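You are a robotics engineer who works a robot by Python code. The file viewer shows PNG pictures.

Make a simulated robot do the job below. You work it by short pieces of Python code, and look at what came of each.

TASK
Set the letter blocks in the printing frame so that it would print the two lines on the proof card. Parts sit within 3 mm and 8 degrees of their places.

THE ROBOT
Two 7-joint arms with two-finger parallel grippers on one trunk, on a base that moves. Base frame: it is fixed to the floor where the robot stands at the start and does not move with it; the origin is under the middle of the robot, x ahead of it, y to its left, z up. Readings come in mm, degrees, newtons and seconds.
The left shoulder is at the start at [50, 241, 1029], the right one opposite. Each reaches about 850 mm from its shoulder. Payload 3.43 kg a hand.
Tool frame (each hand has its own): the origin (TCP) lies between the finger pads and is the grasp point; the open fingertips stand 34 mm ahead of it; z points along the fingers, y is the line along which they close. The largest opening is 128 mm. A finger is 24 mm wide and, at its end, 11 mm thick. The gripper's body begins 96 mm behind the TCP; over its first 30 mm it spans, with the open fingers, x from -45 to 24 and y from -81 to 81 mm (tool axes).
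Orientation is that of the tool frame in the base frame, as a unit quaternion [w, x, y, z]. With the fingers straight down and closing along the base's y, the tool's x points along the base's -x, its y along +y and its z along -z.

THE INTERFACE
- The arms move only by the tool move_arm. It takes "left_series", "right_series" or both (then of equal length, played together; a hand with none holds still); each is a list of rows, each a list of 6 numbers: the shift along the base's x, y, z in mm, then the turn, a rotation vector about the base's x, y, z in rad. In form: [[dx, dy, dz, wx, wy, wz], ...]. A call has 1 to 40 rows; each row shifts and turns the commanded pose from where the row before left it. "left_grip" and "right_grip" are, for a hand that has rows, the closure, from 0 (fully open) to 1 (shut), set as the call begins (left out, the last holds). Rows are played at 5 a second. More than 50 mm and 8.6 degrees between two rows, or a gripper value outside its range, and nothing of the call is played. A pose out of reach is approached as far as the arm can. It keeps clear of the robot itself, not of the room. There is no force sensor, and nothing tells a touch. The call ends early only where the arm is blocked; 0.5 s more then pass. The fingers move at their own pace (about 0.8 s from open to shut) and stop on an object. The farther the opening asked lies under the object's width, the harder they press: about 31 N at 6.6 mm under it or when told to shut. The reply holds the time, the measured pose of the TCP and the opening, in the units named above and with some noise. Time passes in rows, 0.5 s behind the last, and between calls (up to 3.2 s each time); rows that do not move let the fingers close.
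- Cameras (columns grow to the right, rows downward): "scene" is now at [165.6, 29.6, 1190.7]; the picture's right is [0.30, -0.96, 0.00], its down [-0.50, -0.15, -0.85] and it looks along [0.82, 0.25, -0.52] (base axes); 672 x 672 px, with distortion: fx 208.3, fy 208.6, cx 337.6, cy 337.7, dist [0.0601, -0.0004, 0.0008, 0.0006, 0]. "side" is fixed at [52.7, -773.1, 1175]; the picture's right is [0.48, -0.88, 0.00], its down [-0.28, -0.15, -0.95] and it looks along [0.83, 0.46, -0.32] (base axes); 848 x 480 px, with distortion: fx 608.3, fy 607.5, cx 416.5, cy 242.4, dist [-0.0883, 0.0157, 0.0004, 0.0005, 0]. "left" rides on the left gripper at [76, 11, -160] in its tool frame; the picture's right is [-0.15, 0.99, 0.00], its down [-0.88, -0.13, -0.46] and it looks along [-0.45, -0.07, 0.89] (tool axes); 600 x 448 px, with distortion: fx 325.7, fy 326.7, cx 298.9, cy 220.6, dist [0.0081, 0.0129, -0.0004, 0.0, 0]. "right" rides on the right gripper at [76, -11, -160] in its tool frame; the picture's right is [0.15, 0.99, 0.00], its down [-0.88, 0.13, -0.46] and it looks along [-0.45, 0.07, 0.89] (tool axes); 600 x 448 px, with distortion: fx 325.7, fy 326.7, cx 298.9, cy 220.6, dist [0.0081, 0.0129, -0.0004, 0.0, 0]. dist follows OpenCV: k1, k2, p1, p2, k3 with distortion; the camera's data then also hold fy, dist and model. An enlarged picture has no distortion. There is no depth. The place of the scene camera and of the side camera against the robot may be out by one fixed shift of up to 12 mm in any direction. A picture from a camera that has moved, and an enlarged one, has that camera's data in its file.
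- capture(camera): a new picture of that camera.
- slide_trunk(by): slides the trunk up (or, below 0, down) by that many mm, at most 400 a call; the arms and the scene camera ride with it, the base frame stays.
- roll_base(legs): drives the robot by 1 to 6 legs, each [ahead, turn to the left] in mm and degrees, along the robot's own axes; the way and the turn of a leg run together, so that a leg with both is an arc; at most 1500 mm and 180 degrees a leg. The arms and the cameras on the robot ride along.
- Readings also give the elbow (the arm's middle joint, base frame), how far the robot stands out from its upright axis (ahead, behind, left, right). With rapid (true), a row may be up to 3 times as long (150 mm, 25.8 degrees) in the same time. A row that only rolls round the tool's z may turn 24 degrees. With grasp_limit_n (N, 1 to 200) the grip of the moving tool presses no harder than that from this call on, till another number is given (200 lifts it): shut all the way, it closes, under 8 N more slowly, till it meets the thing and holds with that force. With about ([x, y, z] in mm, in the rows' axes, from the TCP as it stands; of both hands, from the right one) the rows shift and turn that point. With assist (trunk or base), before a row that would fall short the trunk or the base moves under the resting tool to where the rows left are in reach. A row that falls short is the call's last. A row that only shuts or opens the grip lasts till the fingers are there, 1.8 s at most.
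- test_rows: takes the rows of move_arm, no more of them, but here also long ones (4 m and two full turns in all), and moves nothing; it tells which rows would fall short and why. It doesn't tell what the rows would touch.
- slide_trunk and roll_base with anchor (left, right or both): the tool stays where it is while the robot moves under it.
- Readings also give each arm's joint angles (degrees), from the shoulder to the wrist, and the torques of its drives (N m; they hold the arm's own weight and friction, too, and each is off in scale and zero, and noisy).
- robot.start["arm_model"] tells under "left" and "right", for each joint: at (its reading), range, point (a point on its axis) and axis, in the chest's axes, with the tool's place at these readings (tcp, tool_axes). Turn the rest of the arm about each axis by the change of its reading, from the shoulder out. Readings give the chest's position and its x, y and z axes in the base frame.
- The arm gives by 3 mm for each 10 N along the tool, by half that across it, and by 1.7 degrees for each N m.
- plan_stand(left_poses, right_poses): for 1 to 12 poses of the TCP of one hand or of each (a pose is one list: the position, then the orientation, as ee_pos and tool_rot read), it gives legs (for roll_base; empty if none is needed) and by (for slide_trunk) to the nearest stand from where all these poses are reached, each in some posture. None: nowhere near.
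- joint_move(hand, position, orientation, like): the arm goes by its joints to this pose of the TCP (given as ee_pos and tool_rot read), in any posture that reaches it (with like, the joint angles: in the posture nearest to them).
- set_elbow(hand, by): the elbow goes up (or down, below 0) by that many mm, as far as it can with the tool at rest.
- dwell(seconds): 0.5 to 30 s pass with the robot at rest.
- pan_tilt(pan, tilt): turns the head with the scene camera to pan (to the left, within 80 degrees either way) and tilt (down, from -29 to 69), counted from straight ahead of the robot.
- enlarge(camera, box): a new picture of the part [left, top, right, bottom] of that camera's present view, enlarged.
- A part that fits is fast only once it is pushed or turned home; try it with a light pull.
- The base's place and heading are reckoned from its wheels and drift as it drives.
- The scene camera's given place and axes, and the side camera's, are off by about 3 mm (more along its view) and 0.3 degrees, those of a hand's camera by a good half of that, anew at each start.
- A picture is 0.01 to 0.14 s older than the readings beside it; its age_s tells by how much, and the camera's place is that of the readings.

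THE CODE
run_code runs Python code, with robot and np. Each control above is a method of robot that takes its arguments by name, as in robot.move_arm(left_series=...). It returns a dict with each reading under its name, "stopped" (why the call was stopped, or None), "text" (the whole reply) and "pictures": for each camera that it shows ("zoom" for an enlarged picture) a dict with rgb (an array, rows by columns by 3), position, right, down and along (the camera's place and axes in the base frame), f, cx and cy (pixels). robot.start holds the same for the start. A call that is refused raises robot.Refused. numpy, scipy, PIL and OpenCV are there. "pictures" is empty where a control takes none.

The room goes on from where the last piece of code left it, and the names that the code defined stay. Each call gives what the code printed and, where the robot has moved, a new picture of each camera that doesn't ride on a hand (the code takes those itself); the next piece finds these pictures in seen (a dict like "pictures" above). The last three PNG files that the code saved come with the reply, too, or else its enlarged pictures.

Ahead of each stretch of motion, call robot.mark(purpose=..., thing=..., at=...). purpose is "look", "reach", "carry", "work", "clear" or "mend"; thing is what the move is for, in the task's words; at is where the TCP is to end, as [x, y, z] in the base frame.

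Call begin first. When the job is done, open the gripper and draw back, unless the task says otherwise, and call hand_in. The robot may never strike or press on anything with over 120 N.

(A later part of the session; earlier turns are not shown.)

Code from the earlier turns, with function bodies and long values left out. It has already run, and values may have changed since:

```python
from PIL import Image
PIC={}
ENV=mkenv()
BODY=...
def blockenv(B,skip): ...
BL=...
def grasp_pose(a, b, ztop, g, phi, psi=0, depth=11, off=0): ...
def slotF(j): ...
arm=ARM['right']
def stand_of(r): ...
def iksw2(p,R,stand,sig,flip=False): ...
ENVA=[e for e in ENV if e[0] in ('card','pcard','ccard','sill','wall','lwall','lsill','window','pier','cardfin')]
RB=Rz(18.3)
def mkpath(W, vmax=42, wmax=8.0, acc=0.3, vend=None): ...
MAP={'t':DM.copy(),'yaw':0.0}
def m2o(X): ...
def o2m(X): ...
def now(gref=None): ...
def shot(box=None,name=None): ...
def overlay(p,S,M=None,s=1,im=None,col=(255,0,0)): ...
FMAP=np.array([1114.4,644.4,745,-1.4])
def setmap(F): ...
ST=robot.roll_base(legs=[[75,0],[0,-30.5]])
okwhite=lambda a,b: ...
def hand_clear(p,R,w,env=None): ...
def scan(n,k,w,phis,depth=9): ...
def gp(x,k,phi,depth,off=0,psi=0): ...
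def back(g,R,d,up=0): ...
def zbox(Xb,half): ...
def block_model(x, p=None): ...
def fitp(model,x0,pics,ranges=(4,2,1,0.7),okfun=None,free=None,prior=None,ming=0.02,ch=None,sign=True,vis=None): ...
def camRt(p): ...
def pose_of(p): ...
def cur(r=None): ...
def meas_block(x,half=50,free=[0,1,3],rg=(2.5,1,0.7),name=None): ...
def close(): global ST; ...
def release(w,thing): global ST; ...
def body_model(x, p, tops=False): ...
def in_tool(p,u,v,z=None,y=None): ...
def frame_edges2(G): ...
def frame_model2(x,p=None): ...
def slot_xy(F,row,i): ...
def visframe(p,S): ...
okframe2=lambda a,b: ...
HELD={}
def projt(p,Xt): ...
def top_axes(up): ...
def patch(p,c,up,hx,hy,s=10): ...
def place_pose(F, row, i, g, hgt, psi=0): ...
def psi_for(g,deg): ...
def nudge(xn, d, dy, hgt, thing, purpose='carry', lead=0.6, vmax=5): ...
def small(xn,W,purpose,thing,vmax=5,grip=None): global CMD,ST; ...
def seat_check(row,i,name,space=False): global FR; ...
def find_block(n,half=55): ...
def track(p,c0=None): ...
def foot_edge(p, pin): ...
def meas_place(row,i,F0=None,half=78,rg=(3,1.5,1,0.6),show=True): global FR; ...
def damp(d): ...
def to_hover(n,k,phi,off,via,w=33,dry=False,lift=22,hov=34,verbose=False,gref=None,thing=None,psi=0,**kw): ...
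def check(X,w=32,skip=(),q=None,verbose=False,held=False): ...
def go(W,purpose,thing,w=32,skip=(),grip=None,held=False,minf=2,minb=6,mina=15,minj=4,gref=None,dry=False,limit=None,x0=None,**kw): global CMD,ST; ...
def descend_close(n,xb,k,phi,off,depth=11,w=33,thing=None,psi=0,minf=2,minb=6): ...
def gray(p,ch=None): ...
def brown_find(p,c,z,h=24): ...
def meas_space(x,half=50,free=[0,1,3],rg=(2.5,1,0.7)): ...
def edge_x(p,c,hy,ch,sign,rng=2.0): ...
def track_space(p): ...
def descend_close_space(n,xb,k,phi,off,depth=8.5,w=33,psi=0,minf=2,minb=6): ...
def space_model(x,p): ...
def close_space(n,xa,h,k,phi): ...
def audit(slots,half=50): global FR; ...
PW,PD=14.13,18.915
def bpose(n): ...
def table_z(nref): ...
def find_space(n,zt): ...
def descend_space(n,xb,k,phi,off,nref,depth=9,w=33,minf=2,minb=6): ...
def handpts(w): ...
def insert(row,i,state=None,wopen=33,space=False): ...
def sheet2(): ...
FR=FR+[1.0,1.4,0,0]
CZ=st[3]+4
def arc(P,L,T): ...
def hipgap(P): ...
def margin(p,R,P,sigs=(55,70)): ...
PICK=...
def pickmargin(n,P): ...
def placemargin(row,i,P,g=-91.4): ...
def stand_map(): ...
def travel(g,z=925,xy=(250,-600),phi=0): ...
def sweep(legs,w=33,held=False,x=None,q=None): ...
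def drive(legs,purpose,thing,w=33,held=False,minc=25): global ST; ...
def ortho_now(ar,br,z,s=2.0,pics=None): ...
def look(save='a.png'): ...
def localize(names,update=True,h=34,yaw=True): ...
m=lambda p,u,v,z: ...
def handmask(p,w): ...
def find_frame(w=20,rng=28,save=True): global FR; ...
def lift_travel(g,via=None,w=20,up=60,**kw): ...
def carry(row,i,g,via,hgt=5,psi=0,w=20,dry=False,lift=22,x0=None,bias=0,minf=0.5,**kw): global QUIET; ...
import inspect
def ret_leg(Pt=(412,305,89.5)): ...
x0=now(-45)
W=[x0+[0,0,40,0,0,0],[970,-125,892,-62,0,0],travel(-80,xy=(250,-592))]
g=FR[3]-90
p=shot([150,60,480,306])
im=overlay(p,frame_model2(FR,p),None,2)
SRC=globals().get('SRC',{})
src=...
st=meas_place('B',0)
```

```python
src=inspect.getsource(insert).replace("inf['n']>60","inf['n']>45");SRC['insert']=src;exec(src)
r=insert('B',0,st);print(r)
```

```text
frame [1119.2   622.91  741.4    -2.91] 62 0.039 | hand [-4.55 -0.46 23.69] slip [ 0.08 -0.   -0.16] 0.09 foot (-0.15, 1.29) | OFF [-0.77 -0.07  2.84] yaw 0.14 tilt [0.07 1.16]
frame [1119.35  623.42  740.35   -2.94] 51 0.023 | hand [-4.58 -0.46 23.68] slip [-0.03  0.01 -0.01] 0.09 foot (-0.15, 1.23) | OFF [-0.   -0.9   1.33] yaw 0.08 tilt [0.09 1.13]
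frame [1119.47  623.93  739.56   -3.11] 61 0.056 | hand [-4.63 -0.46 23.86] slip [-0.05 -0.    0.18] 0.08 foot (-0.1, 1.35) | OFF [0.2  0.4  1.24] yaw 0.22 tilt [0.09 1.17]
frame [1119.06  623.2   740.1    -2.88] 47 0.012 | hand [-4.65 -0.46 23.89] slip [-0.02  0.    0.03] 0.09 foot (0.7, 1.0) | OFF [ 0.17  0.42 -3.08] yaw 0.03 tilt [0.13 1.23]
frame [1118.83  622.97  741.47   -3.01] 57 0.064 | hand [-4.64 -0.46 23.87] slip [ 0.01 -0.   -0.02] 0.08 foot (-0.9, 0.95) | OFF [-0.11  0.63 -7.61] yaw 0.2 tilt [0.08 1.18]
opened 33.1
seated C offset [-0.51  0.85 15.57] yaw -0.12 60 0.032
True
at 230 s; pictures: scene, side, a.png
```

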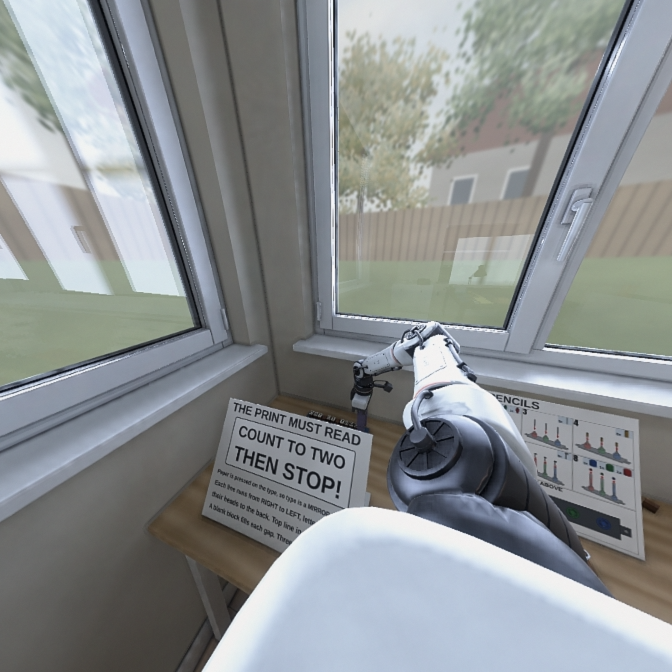

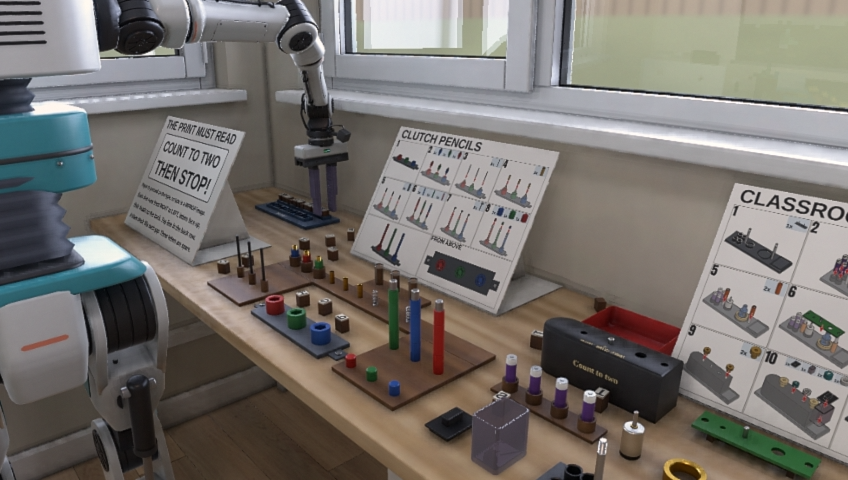

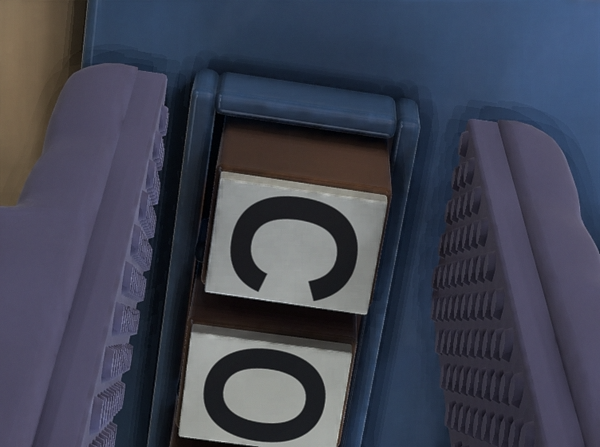

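```python
EXTRA=[]
print(arm.rng.tolist())
for k in (0,180): scan('T4',k,28,[0,-5,5])
def scans(n,k,w,phis,depth=7,off=0):
    a,b,al_=BL[n];env=ENV+blockenv(BL,[n])
    for phi in phis:
        p,R=grasp_pose(a,b,747,al_+k,phi,depth=depth,off=off); print(n,round(al_+k),phi,[hand_clear(p-R[:,2]*d,R,w,env) for d in (0,30)])
scans('sp3',90,30,[8,11,14,17,20,24]);scans('sp3',-90,30,[-8,-11,-14,-17,-20,-24])
scans('sp3',180,26,[10,14,18,22]);scans('sp3',0,26,[-16,-20,-24,-28])
print(np.round(BODY.min(0)),np.round(BODY.max(0)),len(BODY))
```

```text
[[-66.0, 170.0], [-23.0, 147.0], [-147.0, 147.0], [2.0, 144.0], [-164.0, 164.0], [-115.0, 115.0], [-172.0, 172.0]]
T4 185 0 [((5.4, 'cover'), (70.6, 'knob')), ((6.1, 'cover'), (99.5, 'knob')), ((7.9, 'cover'), (128.9, 'knob'))]
T4 185 -5 [((1.2, 'cover'), (65.4, 'knob')), ((1.5, 'cover'), (94.7, 'knob')), ((3.7, 'cover'), (124.4, 'knob'))]
T4 185 5 [((6.1, 'cover'), (75.5, 'knob')), ((8.7, 'cover'), (104.9, 'knob')), ((12.8, 'cover'), (134.1, 'knob'))]
T4 365 0 [((8.5, 'cover'), (70.6, 'knob')), ((9.2, 'cover'), (99.5, 'knob')), ((10.5, 'cover'), (128.9, 'knob'))]
T4 365 -5 [((9.3, 'cover'), (76.4, 'knob')), ((11.9, 'cover'), (104.9, 'knob')), ((15.6, 'cover'), (134.1, 'knob'))]
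T4 365 5 [((4.0, 'cover'), (65.4, 'knob')), ((4.7, 'cover'), (94.7, 'knob')), ((5.6, 'cover'), (110.2, 'ccard'))]
sp3 138 8 [((24.1, 'tray'), (-5.7, 'sill')), ((27.7, 'tray'), (-2.6, 'sill'))]
sp3 138 11 [((24.3, 'tray'), (4.7, 'sill')), ((27.8, 'tray'), (8.7, 'sill'))]
sp3 138 14 [((24.6, 'tray'), (15.1, 'sill')), ((28.0, 'tray'), (7.7, 'pcard'))]
sp3 138 17 [((25.0, 'tray'), (17.6, 'pcard')), ((28.2, 'tray'), (0.7, 'pcard'))]
sp3 138 20 [((25.2, 'tray'), (11.1, 'pcard')), ((28.3, 'tray'), (-1.3, 'pcard'))]
sp3 138 24 [((25.6, 'tray'), (2.6, 'pcard')), ((28.6, 'tray'), (-1.7, 'pcard'))]
sp3 -42 -8 [((25.1, 'tray'), (-21.2, 'wall')), ((28.7, 'tray'), (-18.1, 'wall'))]
sp3 -42 -11 [((25.3, 'tray'), (-13.4, 'wall')), ((28.8, 'tray'), (-9.2, 'wall'))]
sp3 -42 -14 [((25.4, 'tray'), (-5.5, 'wall')), ((28.9, 'tray'), (-11.4, 'sill'))]
sp3 -42 -17 [((25.7, 'tray'), (2.5, 'wall')), ((29.0, 'tray'), (-13.0, 'sill'))]
sp3 -42 -20 [((26.0, 'tray'), (10.6, 'wall')), ((29.2, 'tray'), (-13.9, 'sill'))]
sp3 -42 -24 [((26.5, 'tray'), (2.6, 'pcard')), ((29.6, 'tray'), (-3.4, 'sill'))]
sp3 228 10 [((29.4, 'wall'), (-2.6, 'sill')), ((32.9, 'wall'), (0.9, 'sill'))]
sp3 228 14 [((29.8, 'wall'), (9.8, 'sill')), ((34.6, 'wall'), (13.9, 'sill'))]
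sp3 228 18 [((30.0, 'wall'), (16.5, 'wall')), ((34.9, 'tray'), (22.6, 'wall'))]
sp3 228 22 [((30.2, 'wall'), (22.5, 'wall')), ((32.1, 'tray'), (30.0, 'wall'))]
sp3 48 -16 [((32.6, 'wall'), (13.4, 'wall')), ((32.8, 'tray'), (-12.6, 'sill'))]
sp3 48 -20 [((30.2, 'tray'), (14.3, 'sill')), ((30.3, 'tray'), (-3.4, 'sill'))]
sp3 48 -24 [((27.4, 'tray'), (13.7, 'sill')), ((27.5, 'tray'), (6.5, 'sill'))]
sp3 48 -28 [((24.7, 'tray'), (19.3, 'sill')), ((24.6, 'tray'), (17.3, 'sill'))]
[ -45.  -70. -215.] [104.  70. -96.] 574
at 230 s; pictures: none, as the robot has not moved
```

```python
import collections
for z in np.unique(BODY[:,2].round()):
    m=BODY[:,2].round()==z;print(z,BODY[m,:2].min(0).round(),BODY[m,:2].max(0).round(),end=' | ')
print()
print([ (e[0]) for e in ENVA])
```

```text
-215.0 [-39. -39.] [39. 39.] | -202.0 [-39. -39.] [39. 39.] | -196.0 [ 58. -31.] [104.   9.] | -189.0 [-39. -39.] [39. 39.] | -185.0 [ 30. -18.] [60.  0.] | -184.0 [ 58. -31.] [104.   9.] | -176.0 [-39. -39.] [60. 39.] | -173.0 [ 58. -31.] [104.   9.] | -168.0 [ 30. -18.] [60.  0.] | -163.0 [-39. -39.] [39. 39.] | -162.0 [ 58. -31.] [104.   9.] | -152.0 [-24. -70.] [24. 70.] | -150.0 [-45. -39.] [104.  39.] | -141.0 [-24. -70.] [24. 70.] | -140.0 [-45. -15.] [-24.  15.] | -130.0 [-45. -70.] [24. 70.] | -120.0 [-45. -15.] [-24.  15.] | -118.0 [-24. -70.] [24. 70.] | -110.0 [-45. -15.] [-24.  15.] | -107.0 [-24. -70.] [24. 70.] | -100.0 [-45. -15.] [-24.  15.] | -96.0 [-24. -70.] [24. 70.] | 
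['wall', 'sill', 'pier', 'window', 'lwall', 'lsill', 'card', 'cardfin', 'pcard', 'ccard']
at 230 s; pictures: none, as the robot has not moved
```

```python
P=stand_map();print(P)
def qs(p,R,Q,sig):
    q,E=iksw2(p,R,(Q[0],Q[1],Q[2],CZ),sig);return None if q is None else q.round()
for g in (-1.4,178.6,88.6,-91.4):
    for j in (0,4):
        p,R=grasp_pose(*slotF(j),761,g,0);print('place',g,j,round(margin(p,R,P,(55,68))),qs(p,R,P,58))
res=[]
for L in np.arange(-500,1,50):
    for T in np.arange(-90,-19,10):
        Q=arc(P,L,T);o=[]
        for k in (0,180):
            PICK['T4']=(k,0);o.append(round(pickmargin('T4',Q)))
        if max(o)>8: res.append((L,T,Q.round().tolist(),o))
for r in res: print(r)
```

```text
[406.67540016 307.1362942   89.5870831 ]
place -1.4 0 10 [-67.  86.  29.  70. -77.  54.  63.]
place -1.4 4 30 [  64.   79. -102.   55.  -71.   57.   62.]
place 178.6 0 10 [ -67.   86.   29.   70.  -77.   54. -117.]
place 178.6 4 30 [  64.   79. -102.   55.  -71.   57. -118.]
place 88.6 0 10 [-67.  86.  29.  70. -77.  54. -27.]
place 88.6 4 30 [  64.   79. -102.   55.  -71.   57.  -28.]
place -91.4 0 10 [-67.  86.  29.  70. -77.  54. 153.]
place -91.4 4 19 [  64.   79. -102.   55.  -71.   57.  152.]
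(np.int64(-500), np.int64(-50), [199.0, -130.0, 40.0], [-1, 23])
(np.int64(-500), np.int64(-30), [275.0, -169.0, 60.0], [16, 19])
(np.int64(-500), np.int64(-20), [317.0, -182.0, 70.0], [12, 12])
(np.int64(-450), np.int64(-50), [220.0, -87.0, 40.0], [-3, 28])
(np.int64(-450), np.int64(-40), [253.0, -106.0, 50.0], [5, 9])
(np.int64(-450), np.int64(-30), [288.0, -122.0, 60.0], [8, 17])
(np.int64(-400), np.int64(-50), [240.0, -43.0, 40.0], [-7, 30])
(np.int64(-400), np.int64(-40), [270.0, -60.0, 50.0], [-1, 11])
(np.int64(-400), np.int64(-30), [302.0, -74.0, 60.0], [0, 16])
(np.int64(-350), np.int64(-40), [287.0, -14.0, 50.0], [-7, 11])
(np.int64(-350), np.int64(-30), [315.0, -26.0, 60.0], [-6, 15])
(np.int64(-300), np.int64(-60), [262.0, 60.0, 30.0], [5, 9])
(np.int64(-300), np.int64(-50), [282.0, 45.0, 40.0], [2, 10])
(np.int64(-300), np.int64(-40), [304.0, 32.0, 50.0], [1, 10])
(np.int64(-300), np.int64(-30), [328.0, 21.0, 60.0], [4, 14])
(np.int64(-250), np.int64(-60), [286.0, 101.0, 30.0], [9, 9])
(np.int64(-250), np.int64(-50), [303.0, 88.0, 40.0], [7, 10])
(np.int64(-250), np.int64(-30), [341.0, 69.0, 60.0], [12, 12])
(np.int64(-200), np.int64(-30), [354.0, 117.0, 60.0], [10, 10])
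at 230 s; pictures: none, as the robot has not moved
```

```python
import contextlib
@contextlib.contextmanager
def hyp(Q,q=None):
    global ST
    S0=ST;S=dict(ST);c=m2o([Q[0],Q[1],0]);c[2]=stand_of(S0)[3];h=np.radians(Q[2]+MAP['yaw']-18.3)
    S['chest position']=RB.T@c;S['chest axes']=np.array([[np.cos(h),np.sin(h),0],[-np.sin(h),np.cos(h),0],[0,0,1]])
    if q is not None: S['right_joint angles']=q
    ST=S
    try: yield
    finally: ST=S0
def mp(a,b,z,g,phi=0,psi=0): return np.r_[m2o([a,b,z]),g+MAP['yaw'],phi,psi]
x0=now(-92)
W=[x0+[0,0,24,0,0,0],[1085,510,840,-82,0,0],travel(-55,xy=(250,-592))]
X=go(W,'reach','',x0=x0,dry='silent');o=check(X,33)
for legs in ([[-270,-30]],[[-300,-32]],[[-330,-32]]):
    sweep(legs,33,x=X[-1],q=o[-1]);Q=arc(stand_map(),*legs[0])
    with hyp(Q,o[-1]):
        xt=np.array(travel(-55+legs[0][1],xy=(250,-592)));xb=bpose('T4');xb[3]-=360
        g,R=gp(xb,180,-7,11,0.5)
        X2=mkpath([xt,mp(935,-250,915,-30,-4),back(g,R,75),g]);check(X2,28,['T4'])
print(g)
```

```text
rows 9 fing (3.6, 'set_B0', 0) body (15.1, 'sill', 0) arm (33.2, 'sill', 0)  jmargin (28, 7) minJ6 51 q [ 55. 112. -76. 104. -82.  69. 136.] sig 69
sweep [(58.3, 'pcard'), (49.4, 'card'), (168.8, 'card'), (542.5, 'lsill'), (58, 'hip')] end [336.  50.  60.] hand [973. -34. 929.]
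rows 17 fing (8.8, 'cover', 17) body (74.8, 'cover', 17) arm (229.1, 'sill', 0)  jmargin (3, 2) minJ6 48 q [  96.  139. -130.   70.  -79.   48.  -17.] sig 62
sweep [(58.9, 'pcard'), (49.4, 'card'), (168.8, 'card'), (542.5, 'lsill'), (58, 'hip')] end [323.  23.  58.] hand [957. -83. 929.]
rows 17 fing (8.8, 'cover', 17) body (74.8, 'cover', 17) arm (243.0, 'ccard', 17)  jmargin (8, 2) minJ6 44 q [  92.  132. -132.   75.  -77.   44.  -10.] sig 57
sweep [(60.0, 'pcard'), (49.4, 'card'), (168.8, 'card'), (542.5, 'lsill'), (59, 'hip')] end [315.  -5.  58.] hand [ 948. -112.  929.]
rows 17 fing (8.8, 'cover', 17) body (74.8, 'cover', 17) arm (242.5, 'ccard', 17)  jmargin (10, 2) minJ6 41 q [  88.  129. -132.   79.  -77.   41.   -4.] sig 53
[ 891.14050656 -406.70955225  769.12300686    3.83106806   -7.            0.        ]
at 230 s; pictures: none, as the robot has not moved
```

```python
W=[x0+[0,0,24,0,0,0],[1085,510,840,-75,0,0],travel(-20,xy=(250,-592))]
X=go(W,'reach','',x0=x0,dry='silent');o=check(X,33)
for legs in ([[-360,-44]],[[-400,-46]],[[-420,-48]]):
    sweep(legs,33,x=X[-1],q=o[-1]);Q=arc(stand_map(),*legs[0])
    with hyp(Q,o[-1]):
        xt=np.array(travel(-20+legs[0][1],xy=(250,-592)));xb=bpose('T4');xb[3]-=360
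        g,R=gp(xb,180,-7,11,0.5)
        X2=mkpath([xt,back(g,R,110)+[0,0,0,-8,0,0],back(g,R,75),g]);check(X2,28,['T4'])
```

```text
rows 14 fing (3.6, 'set_B0', 0) body (15.1, 'sill', 0) arm (33.2, 'sill', 0)  jmargin (29, 7) minJ6 51 q [ 56. 111. -77. 104. -83.  69. 101.] sig 69
sweep [(62.7, 'pcard'), (68.5, 'sill'), (168.7, 'card'), (536.7, 'lsill'), (58, 'hip')] end [273. -18.  46.] hand [ 871. -253.  929.]
rows 14 fing (8.8, 'cover', 14) body (74.8, 'cover', 14) arm (241.9, 'ccard', 14)  jmargin (27, 3) minJ6 37 q [  68.  101. -120.   73.  -65.   37.    0.] sig 43
sweep [(63.5, 'pcard'), (69.0, 'sill'), (168.7, 'card'), (542.5, 'lsill'), (58, 'hip')] end [252. -50.  44.] hand [ 841. -307.  929.]
rows 15 fing (8.8, 'cover', 15) body (74.8, 'cover', 15) arm (241.7, 'ccard', 15)  jmargin (35, 2) minJ6 39 q [  57.   94. -105.   72.  -69.   39.    7.] sig 47
sweep [(63.9, 'pcard'), (69.0, 'sill'), (168.7, 'card'), (542.5, 'lsill'), (58, 'hip')] end [238. -64.  42.] hand [ 818. -341.  929.]
rows 15 fing (8.8, 'cover', 15) body (74.8, 'cover', 15) arm (241.8, 'ccard', 15)  jmargin (36, 2) minJ6 43 q [ 52.  90. -96.  69. -73.  43.  10.] sig 52
at 230 s; pictures: none, as the robot has not moved
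```

```python
go(W,'reach','letter block T',x0=x0,minf=0.5)
drive([[-420,-48]],'reach','letter block T')
HELD.clear();p=look()
```

```text
rows 14 fing (3.1, 'set_B0', 0) body (15.1, 'sill', 0) arm (33.2, 'sill', 0)  jmargin (29, 7) minJ6 51 q [ 56. 111. -77. 104. -83.  69. 101.] sig 69
  t 233.1 err [-1.2 -0.8 -0.4 -0.1 -0.1  0.3] w 33.1 q [ 57. 112. -78. 105. -83.  69. 101.] sig 69  
sweep [(64.6, 'pcard'), (67.8, 'card'), (167.7, 'card'), (542.6, 'lsill'), (58, 'hip')] end [238. -64.  42.] hand [ 817. -341.  929.]
drove t 235.9 None [] stand [239.4 -68.5  42.4]
[ 801. -348.  926.] [-67.4  -0.1   0.4]
at 236 s; pictures: scene, side, a.png
```

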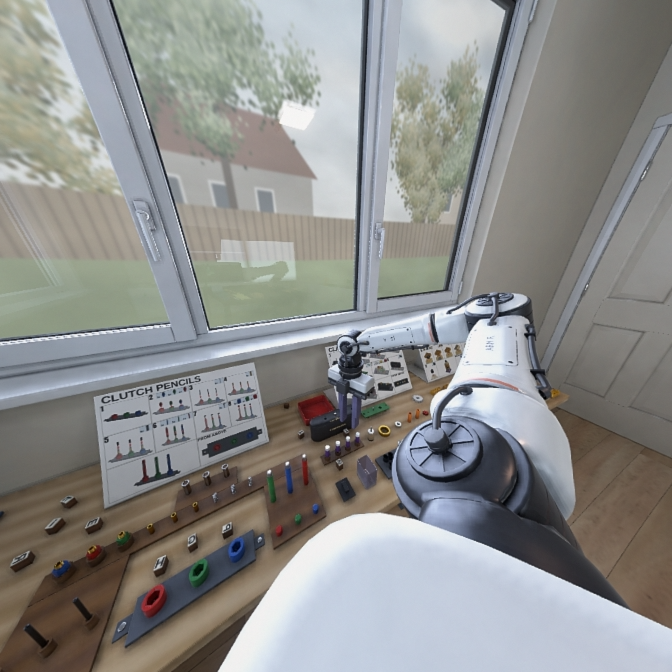

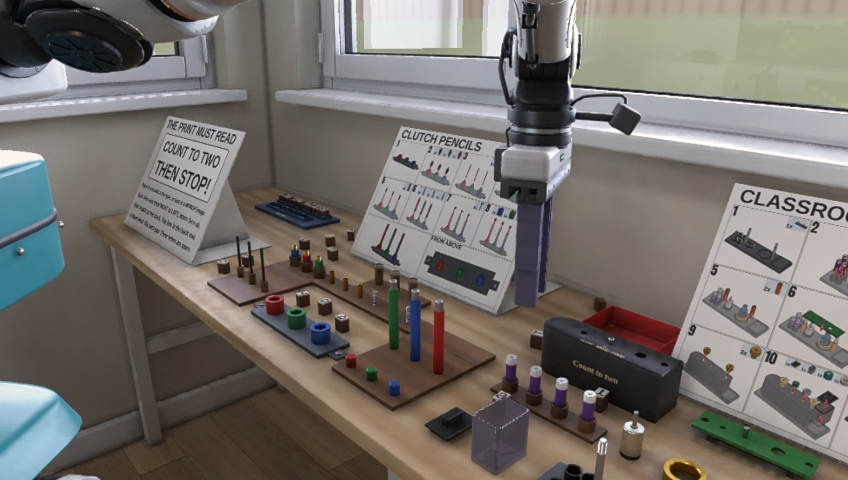

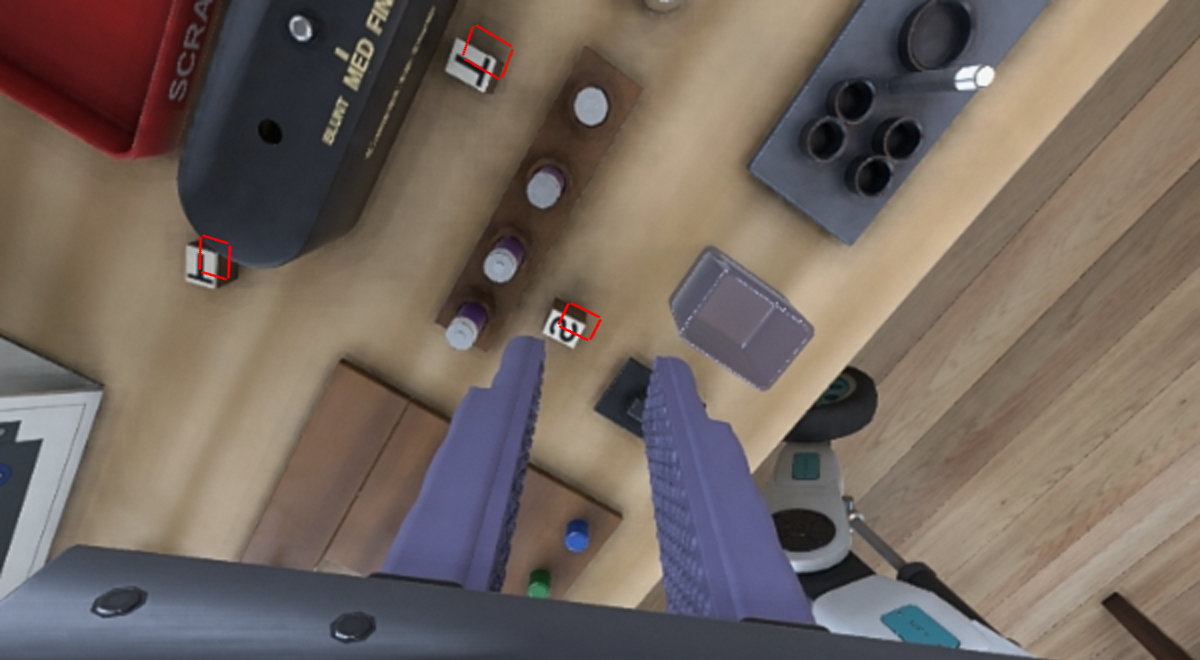

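```python
F=localize(['T4','S','T3'],update=False)
pS=shot(zbox(bpose('S')[:3],50));pT=shot(zbox(bpose('T4')[:3],60));PIC['S1']=pS;PIC['T4far']=shot()
def line(p0,p1,n=40): return np.linspace(m2o(p0),m2o(p1),n)
im=overlay(pT,np.vstack([line([938,-460,727],[938,-300,727]),line([938,-460,797],[938,-300,797])]),None,1)
Image.fromarray(np.hstack([pS['rgb'][:447],im[:447]])).save('a.png')
```

```text
map [-7.9 12.6 -4.1] -1.25 stand [236.2 -74.8  42.2] resid {'T4': [-0.6, -0.2], 'S': [0.5, -0.2], 'T3': [0.1, 0.5]}
at 236 s; pictures: a.png
```

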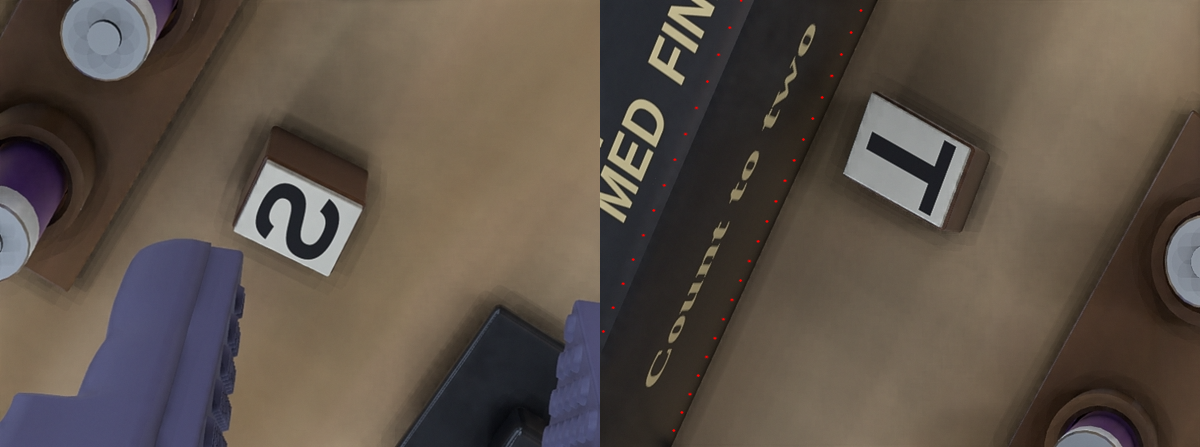

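```python
for i,e in enumerate(ENV):
    if e[0]=='cover': ENV[i]=('cover','b',np.array([963.85,-376.5,762.]),e[3],np.array([28.15,81.5,35.]))
xb,p=find_block('T4');xb[3]=(xb[3]%360)-360
g,R=gp(xb,180,-7,11,0.3);print(g)
go([back(g,R,112)+[-4,4,0,-10,0,0],back(g,R,66)],'reach','letter block T',w=28,grip=28,x0=now(-67))
xb,p=find_block('T4');PIC['T4hover']=p;Image.fromarray(np.hstack([p['rgb'][:447],shot()['rgb'][:447]])).save('a.png')
```

```text
found T4 [ 898.59 -398.02  747.5   184.03] vs map [-0.8 -0.3  1.1 -0. ] 60 0.017
[ 894.75556727 -398.29433046  770.24270752    4.03221475   -7.            0.        ]
rows 13 fing (18.7, 'cover', 13) body (141.0, 'knob', 13) arm (281.7, 'ccard', 13)  jmargin (35, 2) minJ6 52 q [ 56.  99. -89.  80. -80.  52.  16.] sig 60
  t 239.0 err [ 1.7 -1.6 -0.3 -0.2 -0.  -0.2] w 28.2 q [ 52.  99. -87.  80. -79.  51.  16.] sig 59  
found T4 [ 899.14 -399.11  743.3   183.97] vs map [ 0.5 -1.1 -3.1 -0.1] 60 0.078
Traceback (most recent call last):
  File "code132", line 6, in <module>
    xb,p=find_block('T4');PIC['T4hover']=p;Image.fromarray(np.hstack([p['rgb'][:447],shot()['rgb'][:447]])).save('a.png')
         ~~~~~~~~~~^^^^^^
  File "code63", line 9, in find_block
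    assert ia['n']>40 and ia['med']<0.05 and abs(xa[2]-xb[2])<5
           ^^^^^^^^^^^^^^^^^^^^^^^^^^^^^^^^^^^^^^^^^^^^^^^^^^^^
AssertionError
at 239 s; pictures: scene, side, 1126_zoom.png, 1131_zoom.png
```

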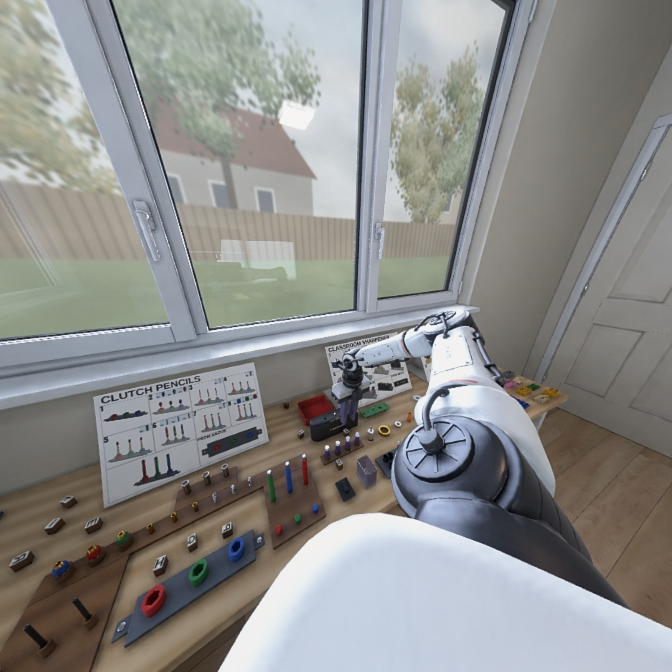

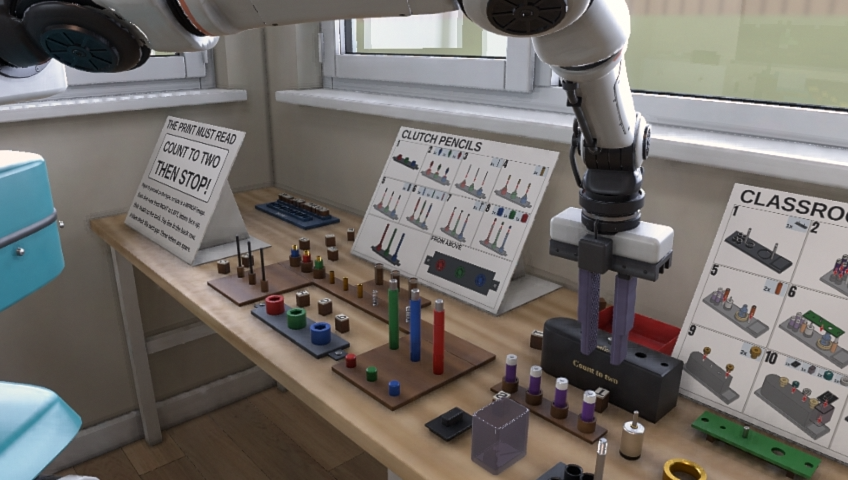

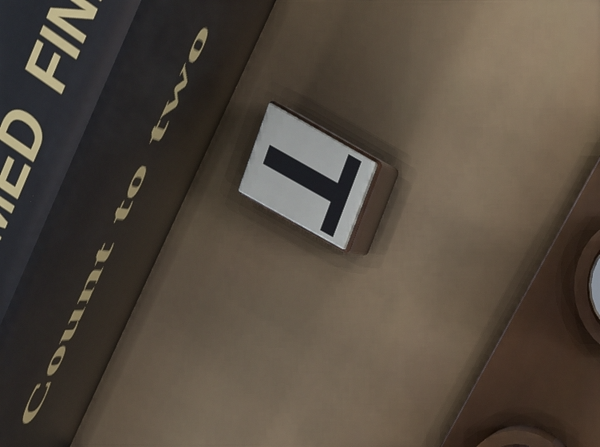

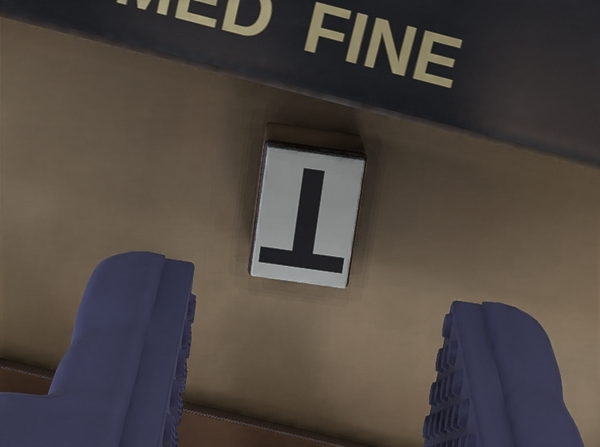

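```python
xb=bpose('T4');p=shot(zbox(xb[:3],50));PIC['T4hover']=p
for t_ in (2,0):
    for fr in ([0,1,3],[0,1,2,3]):
        xa,ia=fitp(block_model,[899.1,-399,747,184,PW,PD,t_],[p],ranges=(1.5,1,0.7),okfun=okwhite,free=fr);print(t_,xa.round(2),ia['n'],ia['med'])
im=overlay(p,block_model(xa,p),None,2);Image.fromarray(im).save('a.png');print(pose_of(p)[0],now(4))
```

```text
2 [ 899.6  -398.94  747.    183.95   14.13   18.92    2.  ] 60 0.025
2 [ 899.17 -399.12  743.48  183.99   14.13   18.92    2.  ] 60 0.077
0 [ 899.9  -398.91  747.    183.95   14.13   18.92    0.  ] 60 0.019
0 [ 899.71 -398.97  745.86  183.99   14.13   18.92    0.  ] 60 0.029
[ 888.46022949 -400.49296839  835.46025732] [ 888.46022949 -400.49296839  835.46025732    3.83564644   -7.00824986   -0.19343217]
at 239 s; pictures: a.png
```

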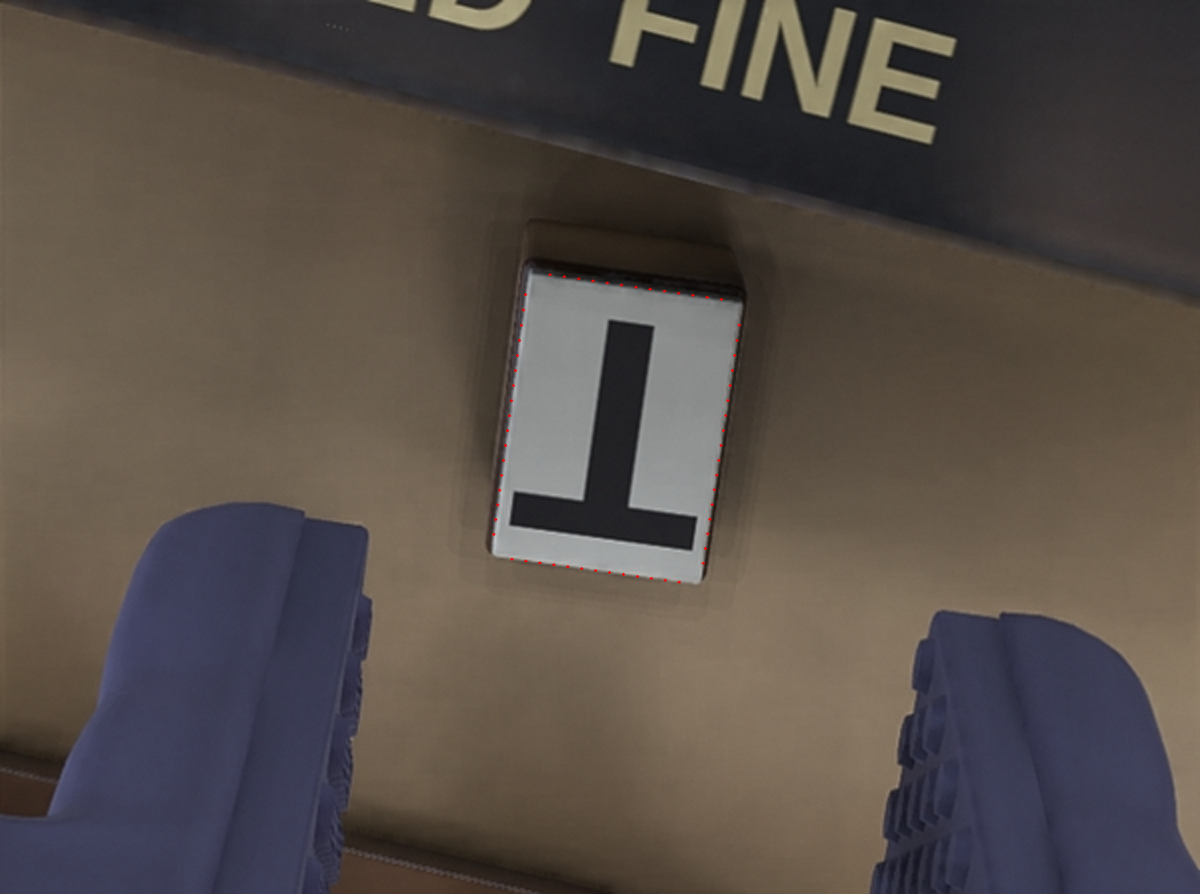

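```python
def bp(p,uv,z):
    d=RB@(np.array(p['along'])+np.array(p['right'])*(uv[0]-p['cx'])/p['f']+np.array(p['down'])*(uv[1]-p['cy'])/p['f']);c=RB@p['position'];return c+d*(z-c[2])/d[2]
print([o2m(bp(p,uv,793)).round(1) for uv in [(10,4),(320,81),(590,147)]], o2m(xa[:3]).round(1))
xb=np.array([899.7,-398.97,746.3,-176.0]);BL['T4']=(*o2m(xb[:3])[:2].round(1),round(184-MAP['yaw'],1))
g,R=gp(xb,180,-7,11,0.3);X=go([g],'reach','',w=28,skip=['T4'],dry=True)
```

```text
[array([ 938.6, -353.9,  797.1]), array([ 938.4, -387. ,  797.1]), array([ 938.3, -416.7,  797.1])] [ 916.4 -391.6  750. ]
rows 5 fing (6.4, 'cover', 5) body (74.6, 'cover', 5) arm (241.3, 'ccard', 5)  jmargin (48, 2) minJ6 43 q [ 49.  90. -92.  70. -74.  43.  12.] sig 52
at 239 s; pictures: none, as the robot has not moved
```

```python
PT=0
try: ok=descend_close('T4',xb,180,-7,0.3,w=28)
finally: PT=2
print(ok)
```

```text
rows 6 fing (6.4, 'cover', 6) body (74.6, 'cover', 6) arm (241.4, 'ccard', 6)  jmargin (48, 2) minJ6 43 q [ 49.  90. -92.  70. -74.  43.  12.] sig 52
  t 241.4 err [-2.1  2.6  0.2  0.1  0.   0.3] w 28.2 q [ 48.  90. -91.  70. -74.  43.  11.] sig 52  
block [ 897.73 -398.27  745.79 -176.14   14.13   18.92    0.  ] 60 0.015 in tool [ 0.91  2.05 23.77]
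closed, width 14.1
held at [ 0.75 -0.63 23.68] 0.15 foot (-1.75, 0.31) (-1.35, 0.21)
True
at 242 s; pictures: scene, side, a.png
```

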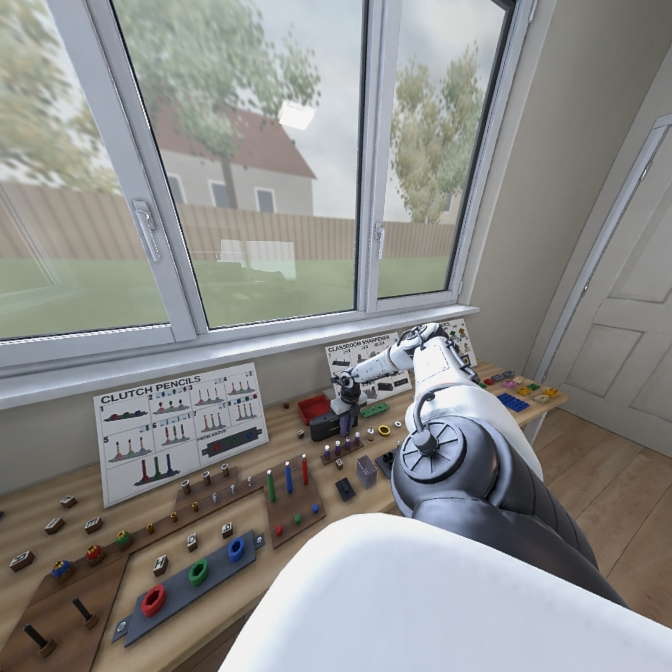

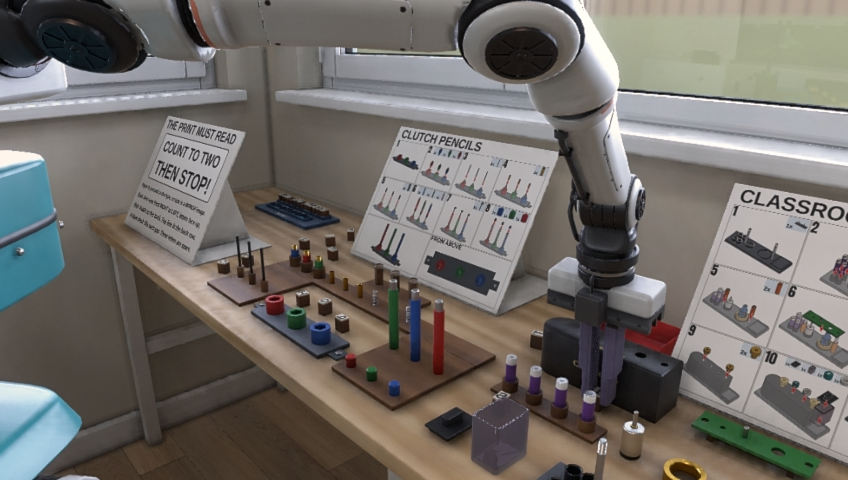

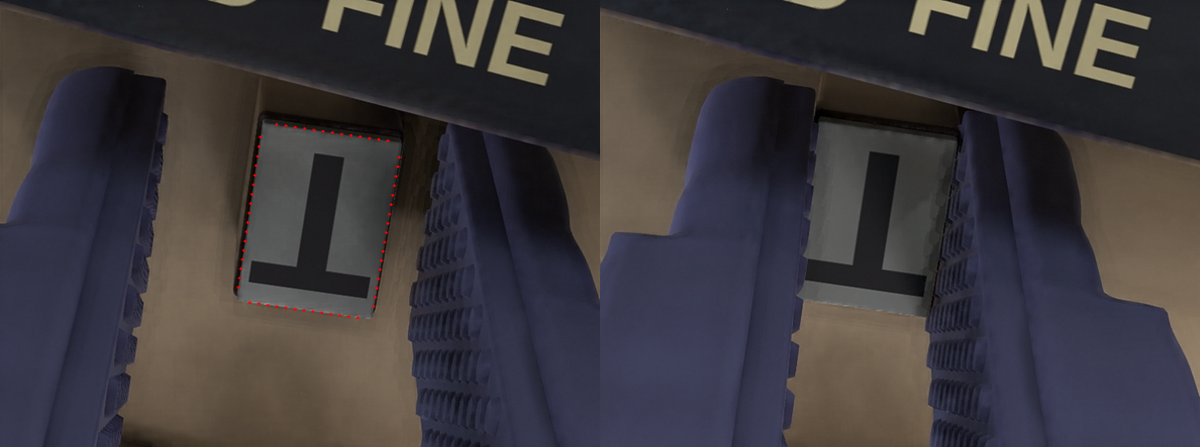

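```python
x0=now(4);t,R=cur()
W=[back(x0,R,50),back(x0,R,115)+[0,0,0,8,0,0],travel(58,xy=(250,-592),phi=-3)]
X=go(W,'carry','',w=15,skip=['T4'],held=True,x0=x0,dry='silent');o=check(X,15,['T4'],held=True)
legs=ret_leg();sweep(legs,15,True,x=X[-1],q=o[-1])
Q=arc(stand_map(),*legs[0]);FRo=FR.copy();FR=np.r_[m2o(FMAP[:3]),FMAP[3]+MAP['yaw']]
with hyp(Q,o[-1]):
    xt=np.array(travel(58+legs[0][1],xy=(250,-592),phi=-3))
    carry('F',0,FR[3]+180,[[1055,545,845,160,-6,0]],lift=0,x0=xt,hgt=6,w=15,dry=True)
FR=FRo
```

```text
rows 12 fing (8.9, 'cover', 0) body (74.6, 'cover', 0) arm (243.2, 'ccard', 0) ('held', (9.3, 'cover', 0)) jmargin (34, 2) minJ6 43 q [ 57. 113. -78. 105. -81.  66. -26.] sig 68
leg 434.0 47.3 ends [409. 310.  90.]
sweep [(64.9, 'pcard'), (50.7, 'card'), (171.3, 'card'), (538.8, 'lsill'), (56, 'hip')] end [409. 310.  89.] hand [1003.  555.  929.]
rows 19 fing (18.0, 'rowF', 19) body (21.2, 'sill', 17) arm (39.3, 'sill', 19) ('held', (4.7, 'rowF', 19)) jmargin (34, 2) minJ6 59 q [  57.   91.  -98.   62.  -61.   59. -128.] sig 53
rows 13 fing (35.9, 'set_B0', 13) body (27.5, 'sill', 13) arm (48.2, 'sill', 13) ('held', (26.1, 'rowF', 13)) jmargin (34, 2) minJ6 60 q [  59.   94.  -95.   66.  -65.   62. -125.] sig 57
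at 242 s; pictures: none, as the robot has not moved
```

```python
go(W,'carry','letter block T',w=15,skip=['T4'],held=True,x0=x0)
drive([[430,47.3]],'carry','letter block T',w=15,held=True)
find_frame(w=15);FR[2]=740.5;setmap(FR)
```

```text
rows 12 fing (8.9, 'cover', 0) body (74.6, 'cover', 0) arm (243.2, 'ccard', 0) ('held', (9.3, 'cover', 0)) jmargin (34, 2) minJ6 43 q [ 57. 113. -78. 105. -81.  66. -26.] sig 68
  t 245.1 err [ 1.4 -0.2 -1.4 -0.1 -0.1  0. ] w 14.1 q [ 60. 113. -80. 104. -81.  67. -27.] sig 70  
sweep [(63.9, 'pcard'), (50.0, 'card'), (170.5, 'card'), (540.8, 'lsill'), (58, 'hip')] end [407. 308.  89.] hand [1003.  552.  928.]
drove t 247.8 None [] stand [403.5 297.4  88.8]
coarse -8.0 -16.0 blue px 15414 frame [1113.19  616.91  742.28   -2.96] vs odometry [ -7.1 -15.5   1.4  -0.3] 183 0.039
stand [412.  309.4  89.1]
at 248 s; pictures: scene, side, a.png
```

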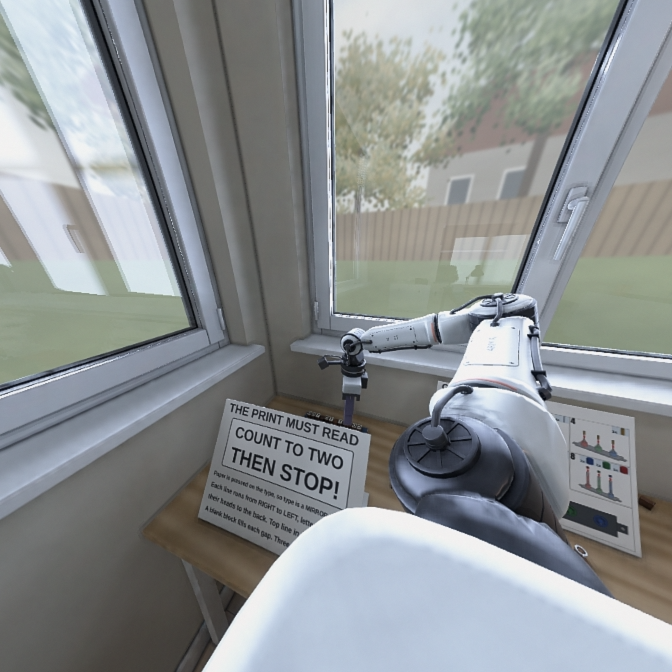

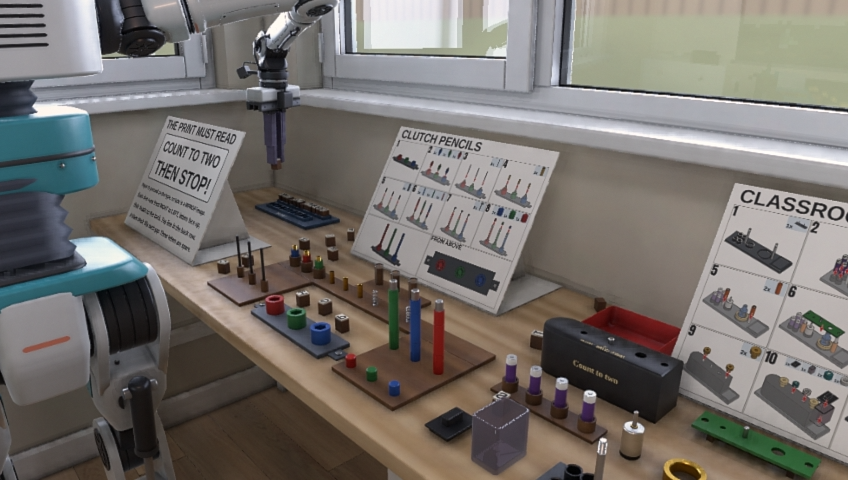

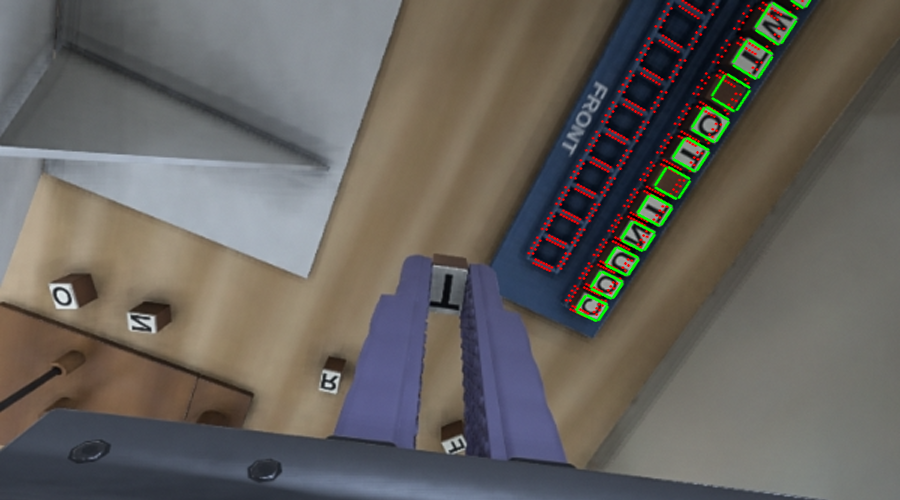

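```python
carry('F',0,FR[3]+180,[[1052,535,845,160,-6,0]],lift=0,x0=now(105),hgt=6,w=15)
EXTRA=[('F',2,-3,8,55)]
st=meas_place('F',0)
p=shot([170,60,490,299]);Image.fromarray(overlay(p,frame_model2(FR,p),None,2)).save('b.png');print([m[2].sum() for m in st[3]['M']])
```

```text
rows 19 fing (18.0, 'rowF', 19) body (21.2, 'sill', 17) arm (38.9, 'sill', 19) ('held', (4.7, 'rowF', 19)) jmargin (33, 2) minJ6 59 q [  59.   91.  -99.   63.  -62.   59. -127.] sig 54
  t 252.6 err [ 1.2 -0.5 -2.   0.2  0.4  0.2] w 14.1 q [  55.   91.  -95.   64.  -62.   59. -127.] sig 54  
frame [1114.7   617.77  739.52   -2.94] 105 0.017 | hand [ 0.62 -0.61 24.01] slip [-0.13  0.02  0.33] 0.15 foot (-0.0, 1.29) | OFF [-0.03 -1.52  4.57] yaw 0.16 tilt [-6.61  0.22]
[np.int64(27), np.int64(18), np.int64(10), np.int64(50)]
at 253 s; pictures: scene, side, a.png, b.png
```

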